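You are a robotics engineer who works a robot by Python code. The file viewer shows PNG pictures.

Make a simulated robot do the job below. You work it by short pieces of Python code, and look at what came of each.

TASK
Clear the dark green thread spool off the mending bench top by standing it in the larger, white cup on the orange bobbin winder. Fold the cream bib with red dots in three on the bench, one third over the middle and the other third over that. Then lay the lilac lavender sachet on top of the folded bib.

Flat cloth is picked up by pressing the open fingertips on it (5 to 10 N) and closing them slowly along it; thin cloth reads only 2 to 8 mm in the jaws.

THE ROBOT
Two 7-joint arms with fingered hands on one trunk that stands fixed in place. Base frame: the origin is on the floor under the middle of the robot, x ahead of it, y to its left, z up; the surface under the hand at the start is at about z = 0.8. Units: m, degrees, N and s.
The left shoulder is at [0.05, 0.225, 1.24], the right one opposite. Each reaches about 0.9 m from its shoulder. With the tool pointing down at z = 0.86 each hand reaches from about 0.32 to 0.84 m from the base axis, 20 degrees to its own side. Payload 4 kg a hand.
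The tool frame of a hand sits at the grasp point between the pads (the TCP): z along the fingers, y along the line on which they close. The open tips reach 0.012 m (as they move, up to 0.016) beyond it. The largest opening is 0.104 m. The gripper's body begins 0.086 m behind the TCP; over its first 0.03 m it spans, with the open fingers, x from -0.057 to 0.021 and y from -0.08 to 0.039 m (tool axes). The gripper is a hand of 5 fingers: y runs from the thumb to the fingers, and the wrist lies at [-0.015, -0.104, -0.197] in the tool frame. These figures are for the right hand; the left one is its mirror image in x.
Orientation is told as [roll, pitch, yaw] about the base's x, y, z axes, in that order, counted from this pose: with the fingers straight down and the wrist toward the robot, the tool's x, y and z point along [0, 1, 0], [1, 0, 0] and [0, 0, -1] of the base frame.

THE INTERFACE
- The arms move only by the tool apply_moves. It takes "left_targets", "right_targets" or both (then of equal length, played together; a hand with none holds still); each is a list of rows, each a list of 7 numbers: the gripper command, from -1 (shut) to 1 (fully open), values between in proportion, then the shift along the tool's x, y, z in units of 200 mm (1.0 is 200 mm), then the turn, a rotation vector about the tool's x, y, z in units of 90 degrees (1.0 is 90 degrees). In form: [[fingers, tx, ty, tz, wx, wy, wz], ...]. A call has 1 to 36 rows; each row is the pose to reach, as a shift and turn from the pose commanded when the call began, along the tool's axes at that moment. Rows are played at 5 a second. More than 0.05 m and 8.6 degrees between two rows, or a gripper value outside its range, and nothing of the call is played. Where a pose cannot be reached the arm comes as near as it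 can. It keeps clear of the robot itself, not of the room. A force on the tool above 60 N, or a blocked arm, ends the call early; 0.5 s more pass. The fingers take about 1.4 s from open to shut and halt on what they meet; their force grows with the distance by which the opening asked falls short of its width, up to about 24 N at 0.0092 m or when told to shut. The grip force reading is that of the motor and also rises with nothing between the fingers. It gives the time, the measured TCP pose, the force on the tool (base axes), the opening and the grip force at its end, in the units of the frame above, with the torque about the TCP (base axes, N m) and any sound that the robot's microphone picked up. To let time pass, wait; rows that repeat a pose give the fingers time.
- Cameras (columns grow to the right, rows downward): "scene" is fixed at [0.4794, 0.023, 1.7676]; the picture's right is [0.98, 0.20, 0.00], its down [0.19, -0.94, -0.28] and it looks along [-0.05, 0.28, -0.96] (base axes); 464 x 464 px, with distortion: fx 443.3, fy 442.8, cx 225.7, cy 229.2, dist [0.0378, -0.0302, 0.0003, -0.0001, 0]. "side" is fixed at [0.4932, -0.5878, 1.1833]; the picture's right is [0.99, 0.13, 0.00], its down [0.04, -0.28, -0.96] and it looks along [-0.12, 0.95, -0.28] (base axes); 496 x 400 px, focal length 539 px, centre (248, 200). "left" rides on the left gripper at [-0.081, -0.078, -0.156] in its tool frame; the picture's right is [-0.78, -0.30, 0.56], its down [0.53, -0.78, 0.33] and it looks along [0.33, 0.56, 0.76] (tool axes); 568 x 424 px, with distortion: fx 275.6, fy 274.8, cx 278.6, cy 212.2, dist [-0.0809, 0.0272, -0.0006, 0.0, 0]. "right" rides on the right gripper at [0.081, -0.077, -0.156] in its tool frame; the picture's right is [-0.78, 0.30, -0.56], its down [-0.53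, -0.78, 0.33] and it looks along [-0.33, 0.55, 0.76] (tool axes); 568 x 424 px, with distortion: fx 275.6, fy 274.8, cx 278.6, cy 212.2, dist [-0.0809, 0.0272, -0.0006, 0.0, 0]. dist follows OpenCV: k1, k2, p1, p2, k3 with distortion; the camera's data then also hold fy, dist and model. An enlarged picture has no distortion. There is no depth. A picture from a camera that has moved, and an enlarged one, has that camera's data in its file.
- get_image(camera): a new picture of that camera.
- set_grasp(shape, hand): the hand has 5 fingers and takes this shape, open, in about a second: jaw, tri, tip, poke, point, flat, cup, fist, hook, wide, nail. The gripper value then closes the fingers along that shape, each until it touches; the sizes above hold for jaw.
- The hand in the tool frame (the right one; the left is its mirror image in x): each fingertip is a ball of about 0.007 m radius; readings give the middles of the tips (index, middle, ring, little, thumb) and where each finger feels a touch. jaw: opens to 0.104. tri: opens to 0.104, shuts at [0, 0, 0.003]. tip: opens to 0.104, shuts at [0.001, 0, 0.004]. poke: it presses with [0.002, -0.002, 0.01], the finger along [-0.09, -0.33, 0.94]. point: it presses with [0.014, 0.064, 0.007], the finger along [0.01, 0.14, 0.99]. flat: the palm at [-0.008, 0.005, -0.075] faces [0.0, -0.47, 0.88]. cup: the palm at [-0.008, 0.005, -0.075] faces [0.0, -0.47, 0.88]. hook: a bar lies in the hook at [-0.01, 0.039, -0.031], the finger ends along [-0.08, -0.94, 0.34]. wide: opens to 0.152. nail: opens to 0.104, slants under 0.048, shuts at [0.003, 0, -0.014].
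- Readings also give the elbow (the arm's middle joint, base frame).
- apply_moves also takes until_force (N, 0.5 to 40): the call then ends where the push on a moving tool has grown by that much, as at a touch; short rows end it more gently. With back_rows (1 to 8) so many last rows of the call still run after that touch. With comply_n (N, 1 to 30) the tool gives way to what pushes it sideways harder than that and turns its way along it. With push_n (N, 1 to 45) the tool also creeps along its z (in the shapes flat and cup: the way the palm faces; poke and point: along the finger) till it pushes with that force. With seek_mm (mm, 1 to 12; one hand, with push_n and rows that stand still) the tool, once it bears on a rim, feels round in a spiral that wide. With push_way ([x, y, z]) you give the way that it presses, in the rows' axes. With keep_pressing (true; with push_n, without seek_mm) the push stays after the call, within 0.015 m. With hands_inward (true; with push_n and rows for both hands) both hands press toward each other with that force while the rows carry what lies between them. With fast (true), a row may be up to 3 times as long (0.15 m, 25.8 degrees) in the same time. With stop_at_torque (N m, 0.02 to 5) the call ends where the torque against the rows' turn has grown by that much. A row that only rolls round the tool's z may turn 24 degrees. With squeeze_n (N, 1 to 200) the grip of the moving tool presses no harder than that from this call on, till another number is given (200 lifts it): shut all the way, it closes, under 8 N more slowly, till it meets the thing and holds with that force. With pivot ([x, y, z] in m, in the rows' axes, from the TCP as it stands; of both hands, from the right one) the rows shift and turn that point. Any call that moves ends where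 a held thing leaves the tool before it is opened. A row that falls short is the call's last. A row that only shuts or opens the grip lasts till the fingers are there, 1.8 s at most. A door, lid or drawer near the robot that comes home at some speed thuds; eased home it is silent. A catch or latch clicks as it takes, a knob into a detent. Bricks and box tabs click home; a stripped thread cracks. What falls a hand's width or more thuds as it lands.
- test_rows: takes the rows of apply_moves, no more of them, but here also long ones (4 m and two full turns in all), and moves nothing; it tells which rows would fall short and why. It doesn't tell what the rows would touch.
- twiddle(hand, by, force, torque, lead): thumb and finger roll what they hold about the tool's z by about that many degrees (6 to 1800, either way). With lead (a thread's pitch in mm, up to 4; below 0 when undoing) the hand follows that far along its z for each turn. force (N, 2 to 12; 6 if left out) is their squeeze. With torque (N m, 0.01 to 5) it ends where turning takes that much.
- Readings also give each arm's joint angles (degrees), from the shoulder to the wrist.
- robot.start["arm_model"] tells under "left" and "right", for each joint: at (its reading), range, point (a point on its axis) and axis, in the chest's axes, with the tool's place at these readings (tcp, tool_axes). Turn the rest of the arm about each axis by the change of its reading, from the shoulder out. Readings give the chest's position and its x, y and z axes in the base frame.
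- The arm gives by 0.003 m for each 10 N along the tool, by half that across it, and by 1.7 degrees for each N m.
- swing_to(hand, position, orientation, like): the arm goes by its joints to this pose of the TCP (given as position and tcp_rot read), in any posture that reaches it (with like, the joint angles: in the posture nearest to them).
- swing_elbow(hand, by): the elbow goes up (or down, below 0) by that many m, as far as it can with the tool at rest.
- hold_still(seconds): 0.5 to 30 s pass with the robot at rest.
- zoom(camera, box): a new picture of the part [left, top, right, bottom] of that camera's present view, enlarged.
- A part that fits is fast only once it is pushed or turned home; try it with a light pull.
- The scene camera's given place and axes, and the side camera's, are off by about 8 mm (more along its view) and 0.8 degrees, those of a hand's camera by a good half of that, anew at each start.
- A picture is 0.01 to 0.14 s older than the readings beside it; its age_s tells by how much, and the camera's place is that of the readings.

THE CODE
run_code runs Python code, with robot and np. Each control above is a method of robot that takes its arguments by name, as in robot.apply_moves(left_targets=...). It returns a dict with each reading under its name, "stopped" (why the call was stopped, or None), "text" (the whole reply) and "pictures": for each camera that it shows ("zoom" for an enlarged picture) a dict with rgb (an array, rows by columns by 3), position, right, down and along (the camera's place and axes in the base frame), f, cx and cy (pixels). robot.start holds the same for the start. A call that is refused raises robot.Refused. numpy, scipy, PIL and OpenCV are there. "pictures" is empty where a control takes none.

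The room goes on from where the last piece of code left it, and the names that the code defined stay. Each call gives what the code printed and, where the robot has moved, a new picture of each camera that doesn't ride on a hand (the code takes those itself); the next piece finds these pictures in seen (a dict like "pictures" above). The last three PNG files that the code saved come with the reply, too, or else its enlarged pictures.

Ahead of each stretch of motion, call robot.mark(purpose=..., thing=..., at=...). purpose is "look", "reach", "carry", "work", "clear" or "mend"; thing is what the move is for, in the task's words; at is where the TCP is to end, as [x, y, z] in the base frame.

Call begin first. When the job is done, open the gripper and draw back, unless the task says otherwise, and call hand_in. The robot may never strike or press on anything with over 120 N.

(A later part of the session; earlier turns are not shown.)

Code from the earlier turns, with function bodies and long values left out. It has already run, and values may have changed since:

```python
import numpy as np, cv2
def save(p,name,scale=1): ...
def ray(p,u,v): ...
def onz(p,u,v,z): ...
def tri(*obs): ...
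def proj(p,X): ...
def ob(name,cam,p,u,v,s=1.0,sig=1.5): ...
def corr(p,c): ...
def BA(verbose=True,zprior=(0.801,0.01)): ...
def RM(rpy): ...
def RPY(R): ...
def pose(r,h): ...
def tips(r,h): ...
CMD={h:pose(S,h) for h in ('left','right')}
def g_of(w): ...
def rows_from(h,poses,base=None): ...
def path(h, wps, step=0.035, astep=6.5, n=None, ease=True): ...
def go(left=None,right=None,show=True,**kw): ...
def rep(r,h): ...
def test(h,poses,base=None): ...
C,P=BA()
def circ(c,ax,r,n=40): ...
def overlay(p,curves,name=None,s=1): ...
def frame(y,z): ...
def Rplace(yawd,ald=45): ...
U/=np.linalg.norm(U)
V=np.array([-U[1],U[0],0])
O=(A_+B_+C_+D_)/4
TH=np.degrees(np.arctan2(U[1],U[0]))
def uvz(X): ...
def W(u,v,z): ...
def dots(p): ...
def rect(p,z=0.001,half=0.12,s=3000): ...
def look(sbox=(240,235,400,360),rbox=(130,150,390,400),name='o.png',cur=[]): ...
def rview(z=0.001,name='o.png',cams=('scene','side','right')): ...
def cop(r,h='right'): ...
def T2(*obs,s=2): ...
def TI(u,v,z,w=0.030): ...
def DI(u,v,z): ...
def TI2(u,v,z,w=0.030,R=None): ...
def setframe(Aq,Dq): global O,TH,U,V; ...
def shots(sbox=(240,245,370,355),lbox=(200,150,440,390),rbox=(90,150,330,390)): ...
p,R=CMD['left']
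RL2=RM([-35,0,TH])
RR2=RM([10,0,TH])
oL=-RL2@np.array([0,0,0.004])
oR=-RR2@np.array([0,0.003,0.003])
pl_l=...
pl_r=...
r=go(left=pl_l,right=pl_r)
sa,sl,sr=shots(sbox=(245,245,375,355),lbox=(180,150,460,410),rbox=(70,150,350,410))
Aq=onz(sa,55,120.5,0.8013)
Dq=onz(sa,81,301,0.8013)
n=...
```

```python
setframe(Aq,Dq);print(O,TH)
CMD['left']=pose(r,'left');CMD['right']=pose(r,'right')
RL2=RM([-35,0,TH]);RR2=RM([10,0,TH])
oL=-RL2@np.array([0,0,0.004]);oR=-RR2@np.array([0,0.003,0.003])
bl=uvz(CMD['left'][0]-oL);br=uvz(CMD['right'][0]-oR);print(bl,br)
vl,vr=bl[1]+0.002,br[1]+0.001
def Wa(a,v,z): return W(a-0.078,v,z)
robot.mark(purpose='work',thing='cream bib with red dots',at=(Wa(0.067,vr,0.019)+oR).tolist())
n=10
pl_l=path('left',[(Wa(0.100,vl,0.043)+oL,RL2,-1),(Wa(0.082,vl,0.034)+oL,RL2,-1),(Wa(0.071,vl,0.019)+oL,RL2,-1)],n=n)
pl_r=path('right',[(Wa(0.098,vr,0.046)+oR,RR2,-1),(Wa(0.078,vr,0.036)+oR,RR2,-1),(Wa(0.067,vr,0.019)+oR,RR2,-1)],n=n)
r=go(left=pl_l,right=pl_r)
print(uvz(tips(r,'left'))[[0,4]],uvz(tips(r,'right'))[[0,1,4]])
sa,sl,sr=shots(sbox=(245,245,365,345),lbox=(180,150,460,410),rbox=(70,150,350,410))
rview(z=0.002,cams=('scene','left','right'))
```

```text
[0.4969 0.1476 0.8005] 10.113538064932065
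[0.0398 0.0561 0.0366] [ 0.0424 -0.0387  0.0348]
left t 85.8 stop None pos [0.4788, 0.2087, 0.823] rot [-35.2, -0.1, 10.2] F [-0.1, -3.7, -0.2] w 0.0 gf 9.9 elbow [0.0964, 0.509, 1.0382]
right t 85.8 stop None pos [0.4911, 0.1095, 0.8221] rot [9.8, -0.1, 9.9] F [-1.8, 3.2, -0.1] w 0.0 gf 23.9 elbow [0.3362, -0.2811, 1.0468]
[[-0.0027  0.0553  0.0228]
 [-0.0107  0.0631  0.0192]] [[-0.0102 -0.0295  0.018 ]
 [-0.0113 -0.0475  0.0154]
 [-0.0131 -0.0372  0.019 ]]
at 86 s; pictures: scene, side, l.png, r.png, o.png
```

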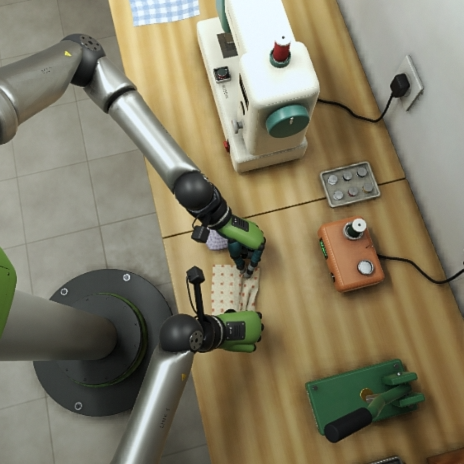

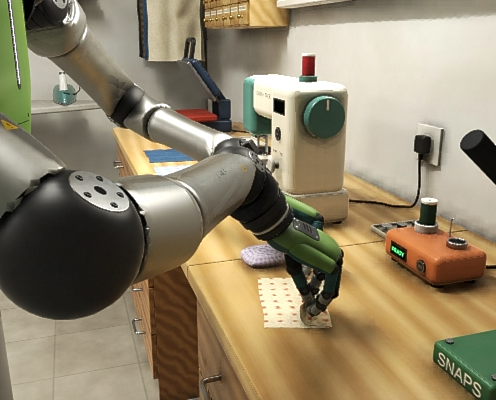

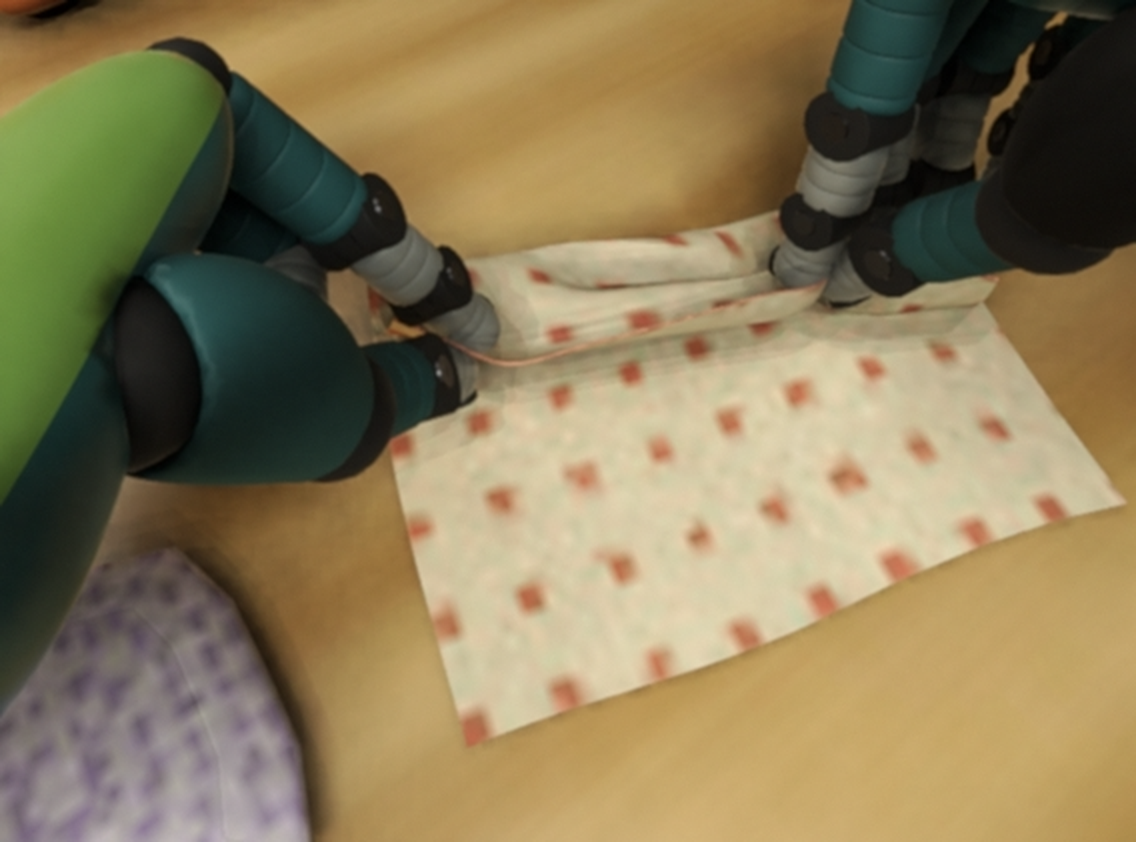

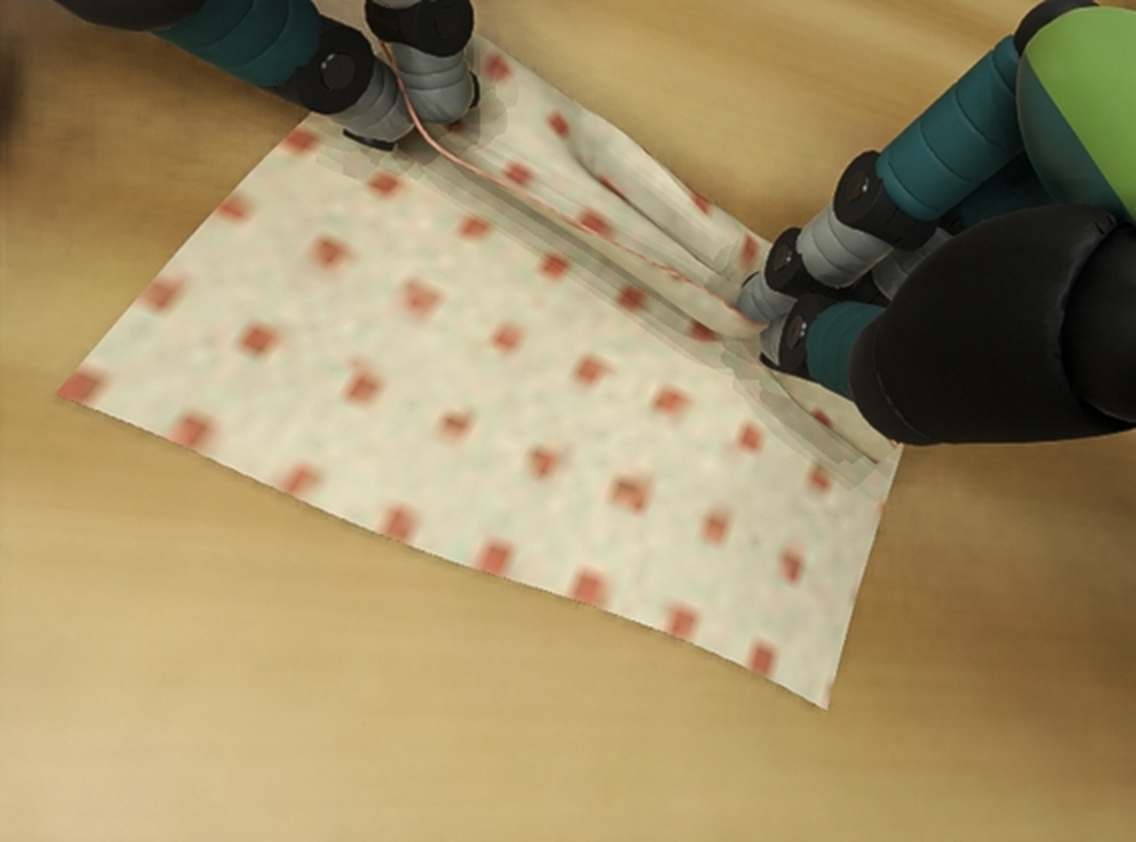

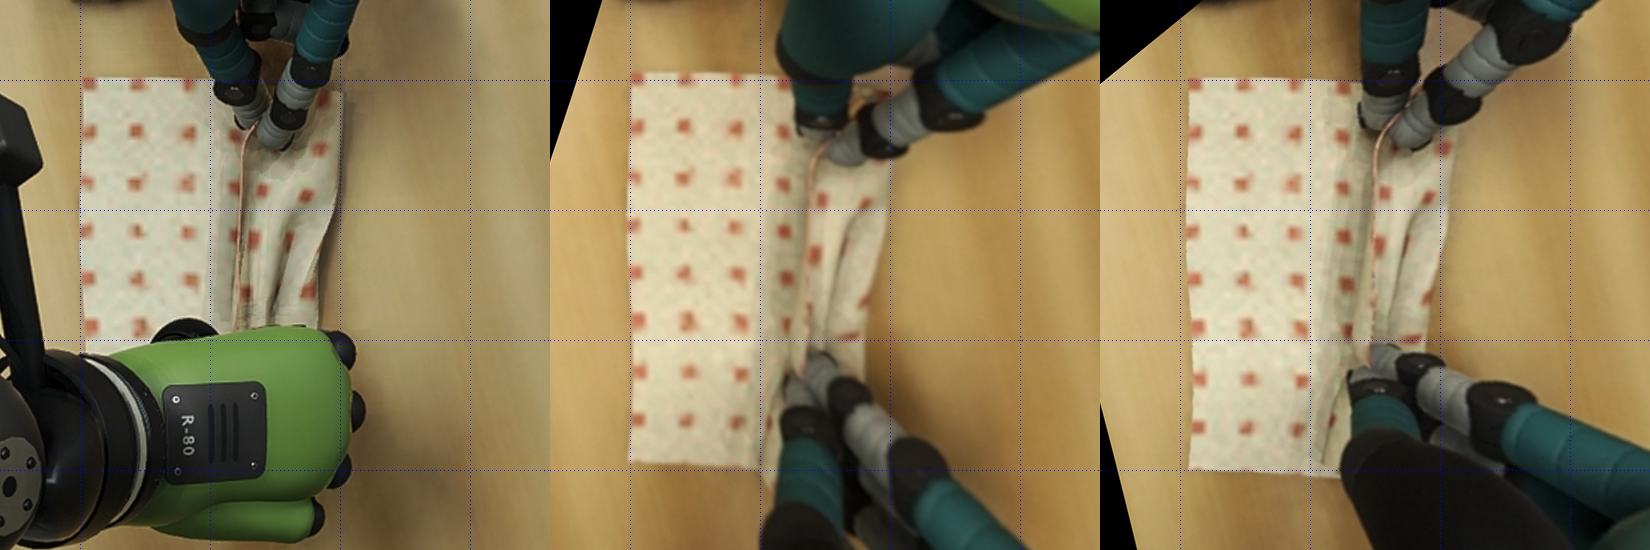

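View /workdir/runs/start0/s.png

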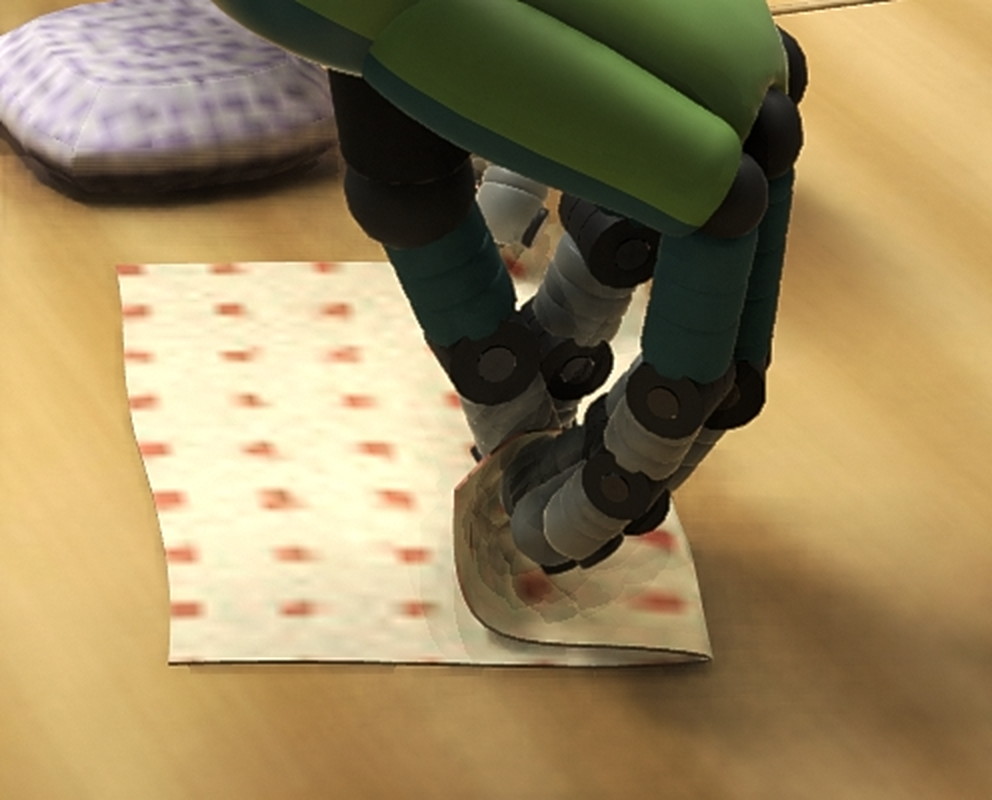

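```python
zc=corr(robot.zoom(camera='scene',box=[225,262,275,322])['pictures']['zoom'],C['scene']);save(zc,'zc.png',1.8)
zb=corr(robot.zoom(camera='side',box=[285,290,345,335])['pictures']['zoom'],C['side']);save(zb,'zb.png',1.8)
```

```text
at 86 s; pictures: zc.png, zb.png
```

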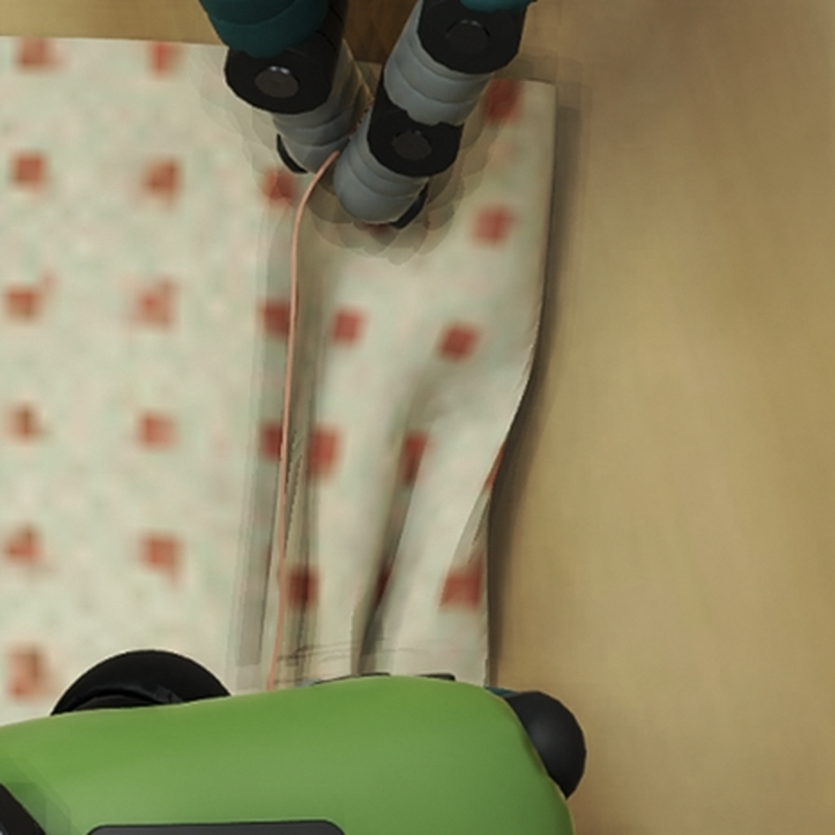

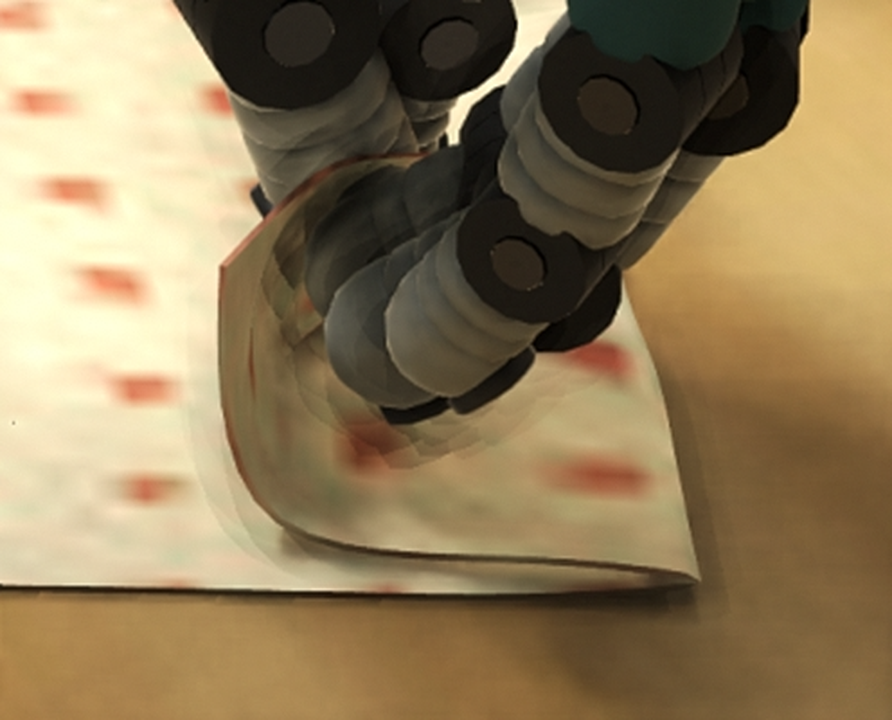

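```python
robot.mark(purpose='mend',thing='cream bib with red dots',at=(Wa(0.068,vr,0.018)+oR).tolist())
n=10;vl2,vr2=vl-0.001,vr+0.0015
pl_l=path('left',[(Wa(0.090,vl2,0.037)+oL,RL2,-1),(Wa(0.120,vl2,0.036)+oL,RL2,-1),(Wa(0.143,vl2,0.021)+oL,RL2,-1)],n=n)
pl_r=path('right',[(Wa(0.088,vr2,0.04)+oR,RR2,-1),(Wa(0.122,vr2,0.038)+oR,RR2,-1),(Wa(0.149,vr2,0.021)+oR,RR2,-1)],n=n)
r=go(left=pl_l,right=pl_r)
print(uvz(tips(r,'left'))[[0,4]],uvz(tips(r,'right'))[[0,1,4]])
sa,sl,sr=shots(sbox=(250,245,380,350),lbox=(180,150,460,410),rbox=(70,150,350,410))
rview(z=0.001,cams=('scene','side','right'));save(sa,'s.png',2)
```

```text
left t 88.3 stop None pos [0.5509, 0.2185, 0.8246] rot [-35.2, -0.1, 10.2] F [0.1, -0.8, -0.3] w 0.0 gf 10.0 elbow [0.1446, 0.4919, 1.0354]
right t 88.3 stop None pos [0.5716, 0.1243, 0.8253] rot [9.9, -0.1, 10.0] F [-0.3, 0.9, 0.4] w 0.0 gf 24.1 elbow [0.3531, -0.2453, 1.069]
[[0.07   0.0523 0.0244]
 [0.063  0.061  0.0196]] [[ 0.0716 -0.0291  0.0212]
 [ 0.0705 -0.047   0.0186]
 [ 0.0687 -0.0368  0.0222]]
at 91 s; pictures: scene, side, r.png, o.png, s.png
```

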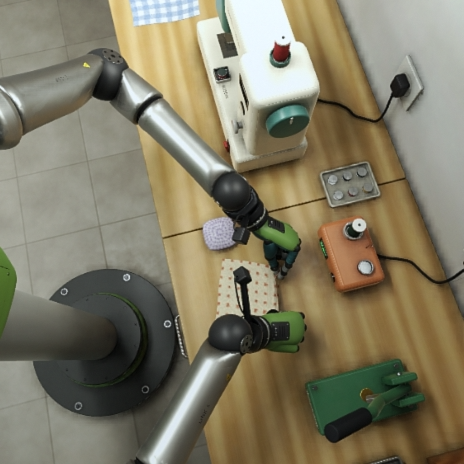

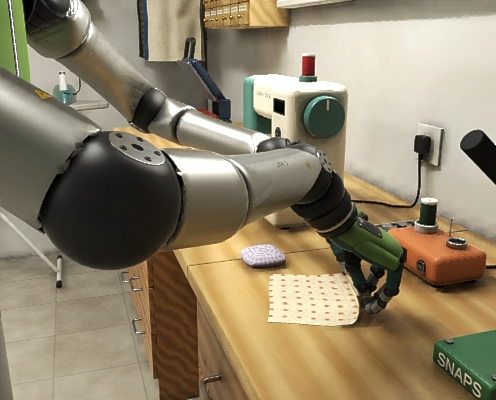

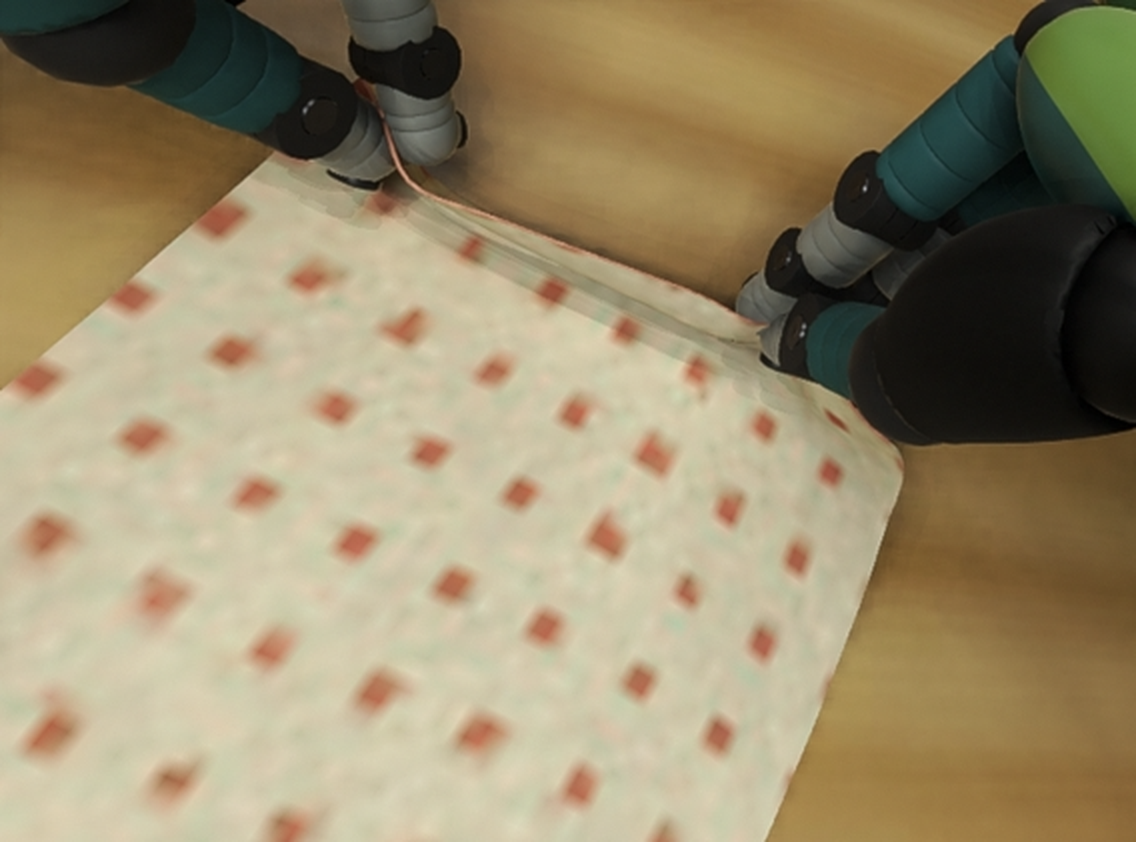

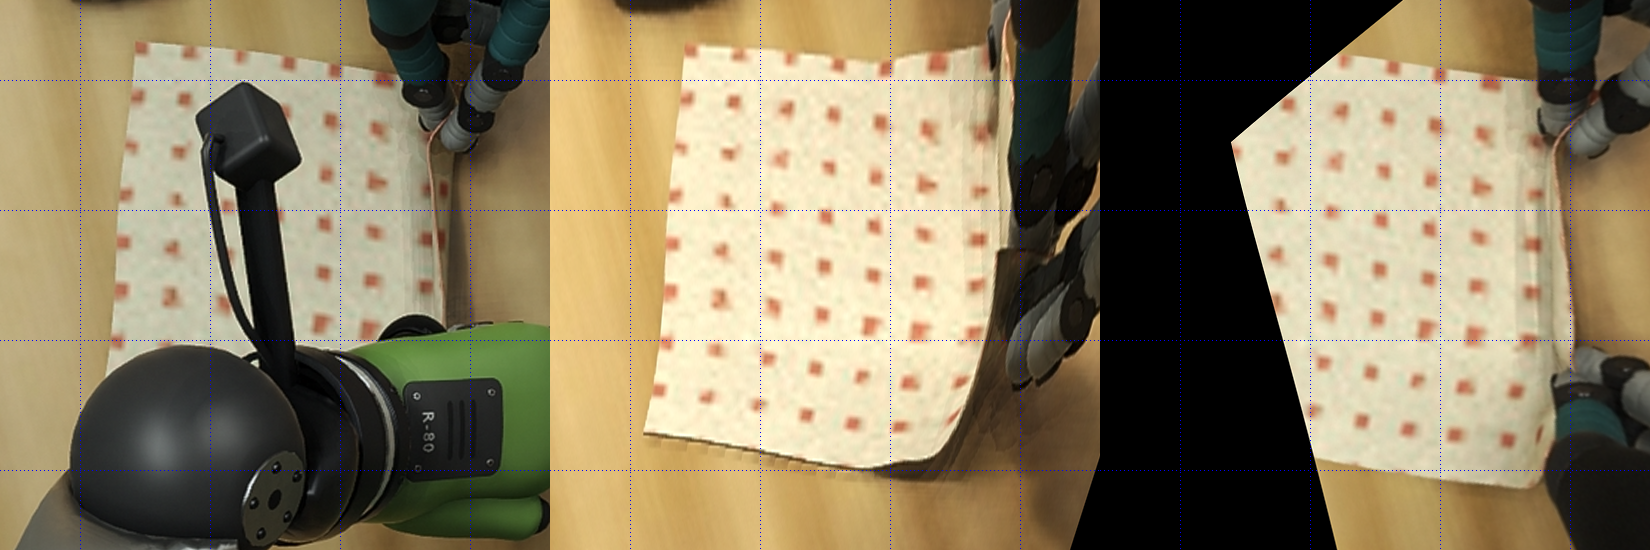

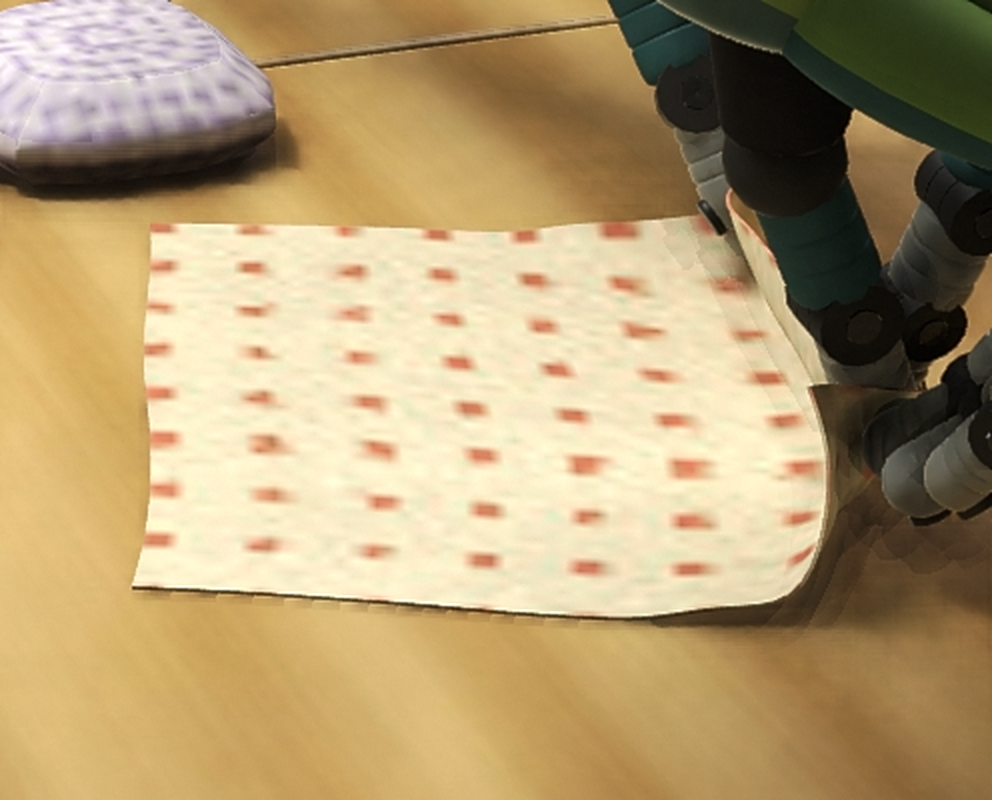

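```python
Aq=onz(sa,151/2,223/2,0.8013);Dq=onz(sa,132/2,587/2,0.8013);print(uvz(Aq),uvz(Dq))
setframe(Aq,Dq);print(O,TH)
CMD['left']=pose(r,'left');CMD['right']=pose(r,'right')
pL=tips(r,'left')[[0,4]].mean(0);pR=CMD['right'][0]-oR
print(uvz(pL)+[0.078,0,0],uvz(pR)+[0.078,0,0],uvz(CMD['left'][0]-oL)+[0.078,0,0])
rview(z=0.001,cams=('scene','side','left'))
```

```text
[-0.0559  0.0922  0.0008] [-0.0726 -0.0631  0.0008]
[0.5089 0.1561 0.8005] 4.009564601173391
[0.1255 0.0557 0.022 ] [ 0.1412 -0.0352  0.0218] [0.1245 0.0571 0.0208]
at 91 s; pictures: o.png
```

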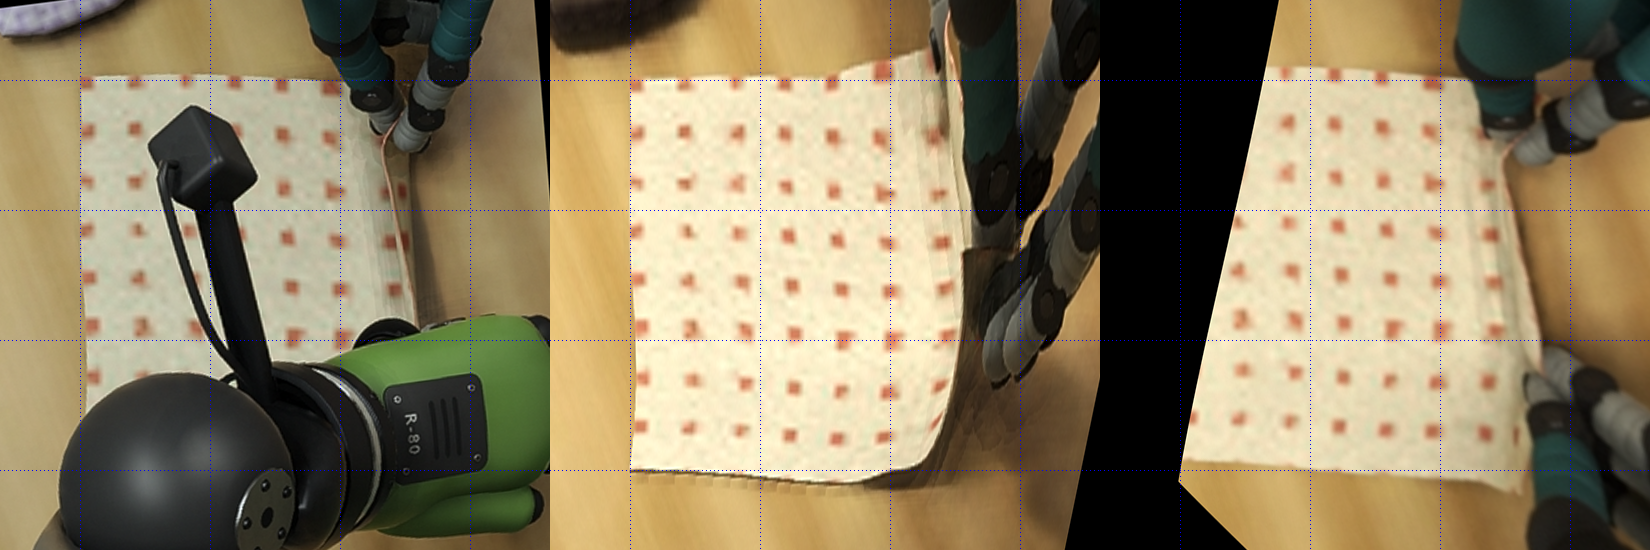

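```python
RL2=RM([-35,0,TH]);RR2=RM([10,0,TH])
oL=-RL2@np.array([0,0,0.004]);oR=-RR2@np.array([0,0.003,0.003])
vl,vr=0.057,-0.0352
robot.mark(purpose='work',thing='cream bib with red dots',at=(Wa(0.070,vr,0.018)+oR).tolist())
n=10
pl_l=path('left',[(Wa(0.106,vl,0.029)+oL,RL2,-1),(Wa(0.087,vl,0.026)+oL,RL2,-1),(Wa(0.074,vl,0.018)+oL,RL2,-1)],n=n)
pl_r=path('right',[(Wa(0.114,vr,0.030)+oR,RR2,-1),(Wa(0.088,vr,0.026)+oR,RR2,-1),(Wa(0.070,vr,0.018)+oR,RR2,-1)],n=n)
r=go(left=pl_l,right=pl_r)
print(uvz(tips(r,'left'))[[0,4]],uvz(tips(r,'right'))[[0,1,4]])
sa,sl,sr=shots(sbox=(250,245,370,345),lbox=(180,150,460,410),rbox=(70,150,350,410))
rview(z=0.002,cams=('scene','left','right'));save(sa,'s.png',2)
```

```text
left t 93.7 stop None pos [0.499, 0.2144, 0.823] rot [-34.9, -0.1, 4.1] F [1.1, -0.4, -0.5] w 0.0 gf 9.9 elbow [0.123, 0.513, 1.0537]
right t 93.7 stop None pos [0.4994, 0.1188, 0.8202] rot [10.0, -0.1, 3.9] F [-1.4, 0.6, -0.6] w 0.0 gf 24.1 elbow [0.3344, -0.2599, 1.0449]
[[-0.0025  0.0503  0.023 ]
 [-0.0082  0.0602  0.0173]] [[-0.0099 -0.0296  0.0162]
 [-0.0102 -0.0474  0.013 ]
 [-0.0128 -0.0373  0.0171]]
at 94 s; pictures: scene, side, r.png, o.png, s.png
```

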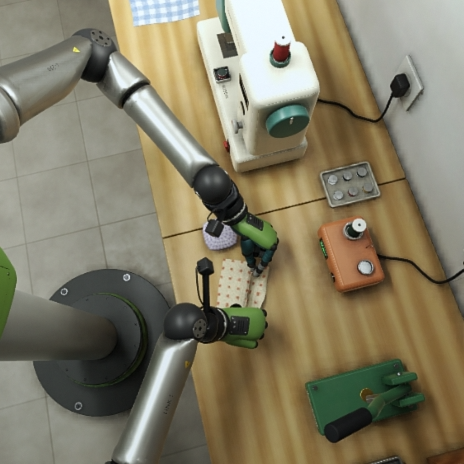

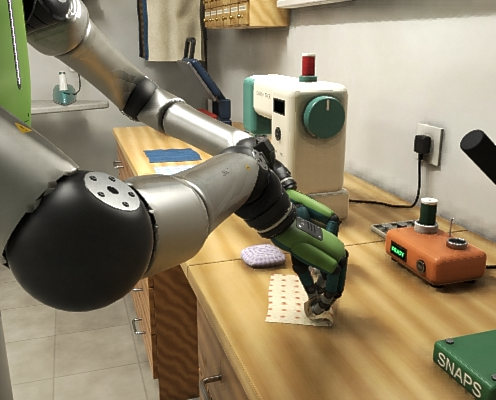

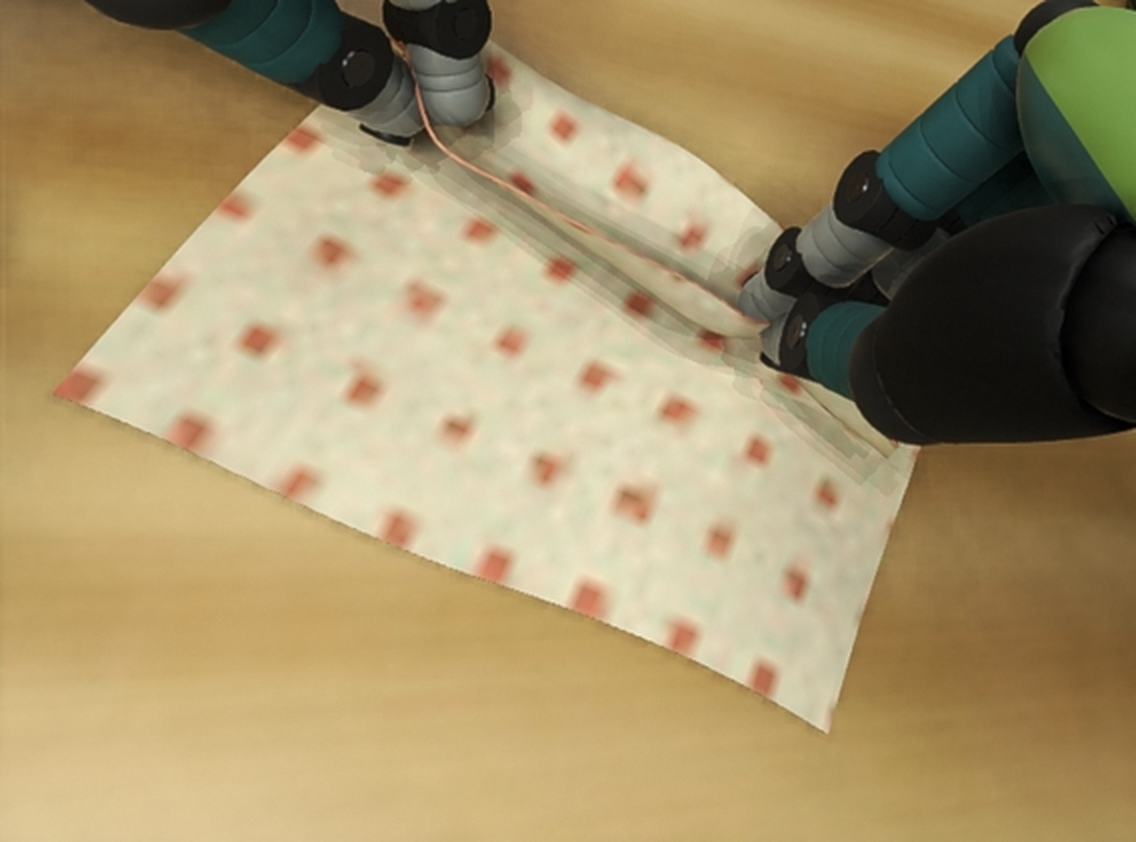

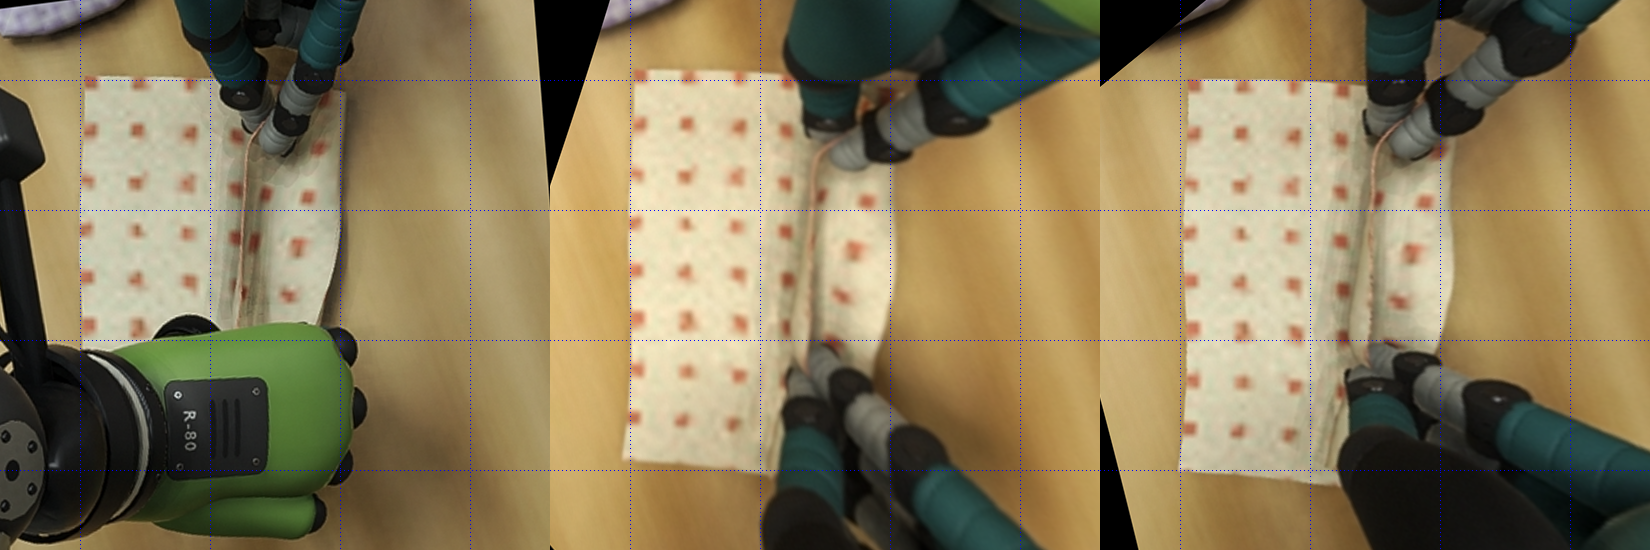

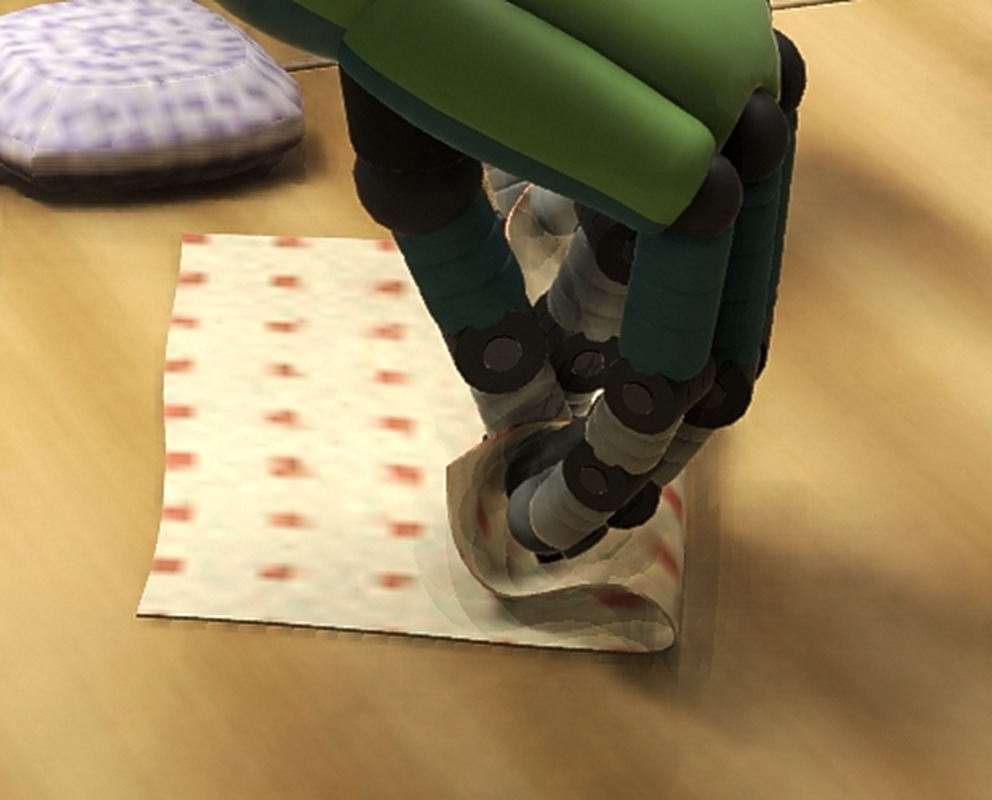

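```python
pl0,Rl=CMD['left'];pr0,Rr=CMD['right']
robot.mark(purpose='clear',thing='cream bib with red dots',at=(pr0-U*0.03+V*0.01+[0,0,0.055]).tolist())
seq=[(0.002,0.001,0.008),(0.006,0.002,0.017),(0.010,0.006,0.024),(0.014,0.018,0.024),(0.02,0.036,0.024),(0.026,0.052,0.024)]
pl_l=[(pl0-U*a+V*max(0,z-0.006)*0.9+[0,0,z],Rl,g_of(w_)) for a,z,w_ in seq]
pl_r=[(pr0-U*a+V*max(0,z-0.006)*0.2+[0,0,z],Rr,g_of(w_)) for a,z,w_ in seq]
r=go(left=pl_l,right=pl_r)
sa,sl,sr=shots(sbox=(250,245,370,345),lbox=(240,200,520,424),rbox=(100,180,380,410))
rview(z=0.002,cams=('scene','left','right'));save(sa,'s.png',2)
```

```text
left t 95.4 stop None pos [0.473, 0.2549, 0.8755] rot [-34.8, 0.3, 3.7] F [0.0, 0.8, 1.1] w 0.0254 gf 0.1 elbow [0.0991, 0.5512, 1.1169]
right t 95.4 stop None pos [0.4734, 0.1245, 0.8716] rot [10.0, -0.2, 3.8] F [-0.2, 0.5, 0.1] w 0.0255 gf 0.1 elbow [0.3486, -0.26, 1.0585]
at 95 s; pictures: scene, side, r.png, o.png, s.png
```

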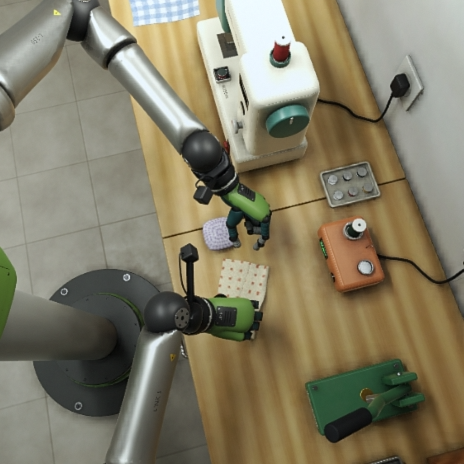

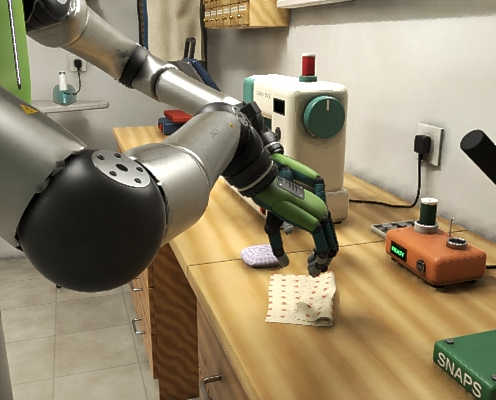

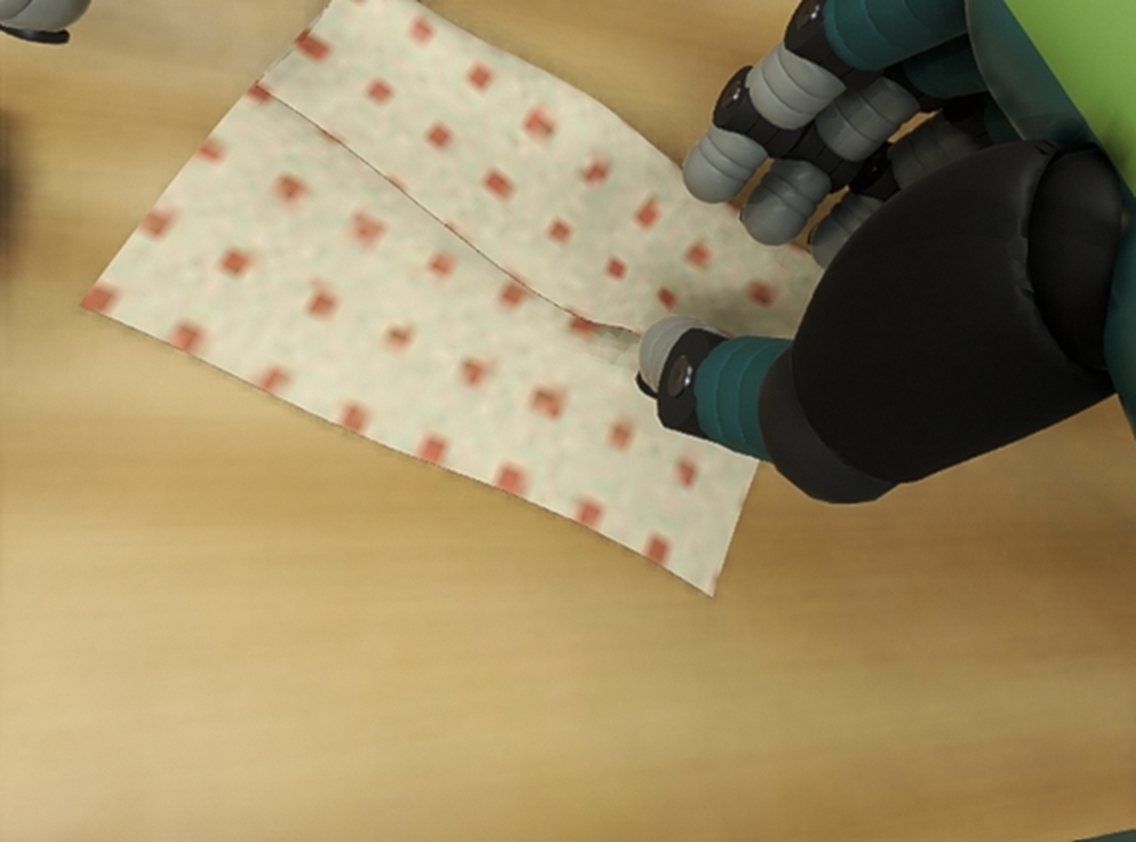

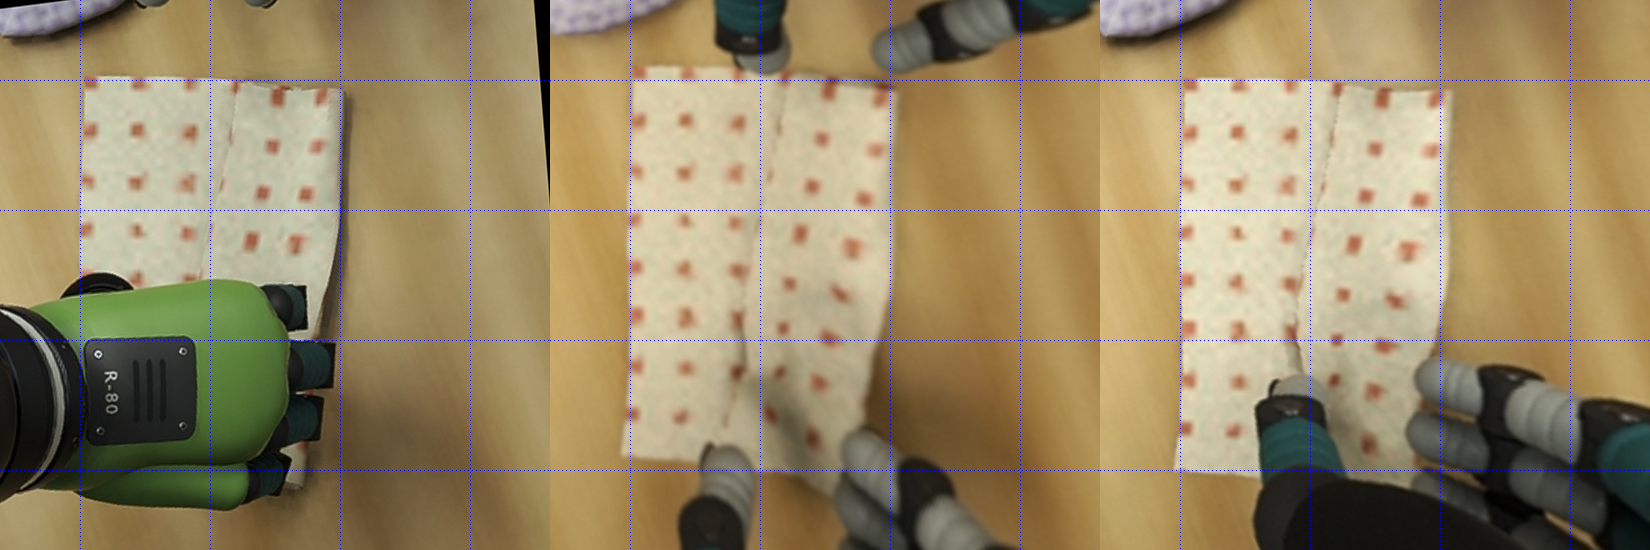

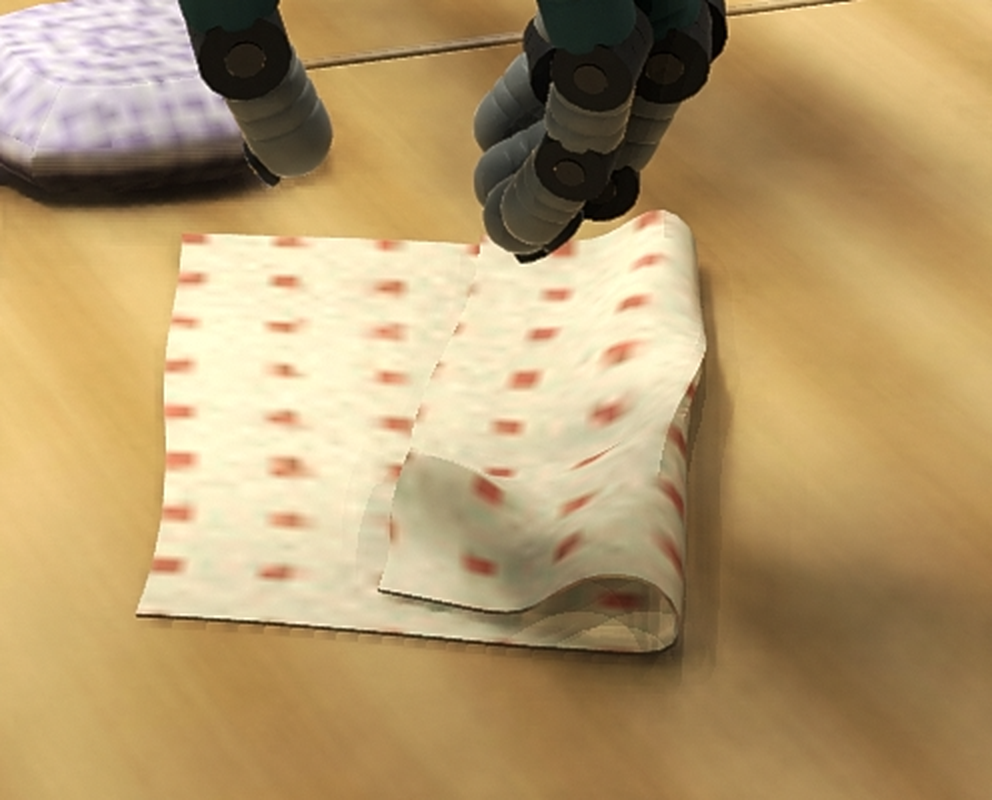

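```python
w=0.019;g=g_of(w);RT=RM([0,-0.8,TH]);v0=0.006
robot.mark(purpose='reach',thing='cream bib with red dots',at=Wa(0.0215,v0,0.012).tolist())
CMD['left']=pose(r,'left');CMD['right']=pose(r,'right')
n=9
pl_l=path('left',[([0.445,0.29,0.95],[-28,0,10],g_of(0.04)),([0.41,0.315,0.985],[-20,0,15],g_of(0.05))],n=n)
pl_r=path('right',[(Wa(0.026,v0-0.012,0.052),RM([4,-0.5,TH]),g),(Wa(0.0215,v0,0.021),RT,g)],n=n)
print(robot.test_rows(left_targets=rows_from('left',pl_l),right_targets=rows_from('right',pl_r))['text'])
r=go(left=pl_l,right=pl_r)
print(uvz(tips(r,'right'))+[0.078,0,0])
a1,b1=look(sbox=(245,255,345,340),name='p.png');rview(z=0.001,cams=('side','left','right'))
```

```text
every row is in reach
left fingertips at the last pose, as now bent (base frame): [[0.427, 0.318, 0.98], [0.399, 0.336, 1.025], [0.39, 0.354, 1.028], [0.386, 0.366, 1.03], [0.389, 0.308, 0.981]]
right fingertips at the last pose, as now bent (base frame): [[0.47, 0.167, 0.819], [0.471, 0.15, 0.819], [0.474, 0.134, 0.823], [0.476, 0.118, 0.835], [0.432, 0.158, 0.82]]
left t 97.7 stop None pos [0.4078, 0.3135, 0.9853] rot [-20.0, -0.2, 15.1] F [-0.1, 0.0, 0.8] w 0.0492 gf 0.1 elbow [0.0553, 0.572, 1.283]
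right t 97.7 stop None pos [0.4514, 0.1597, 0.8231] rot [0.4, -0.7, 3.9] F [-0.3, 0.5, -0.8] w 0.021 gf 0.0 elbow [0.3384, -0.191, 1.0464]
[[ 0.0376  0.0134  0.0196]
 [ 0.0382 -0.0034  0.0184]
 [ 0.0378 -0.0189  0.0222]
 [ 0.0398 -0.0343  0.0346]
 [ 0.0042  0.0072  0.0194]]
at 98 s; pictures: scene, side, p.png, o.png
```

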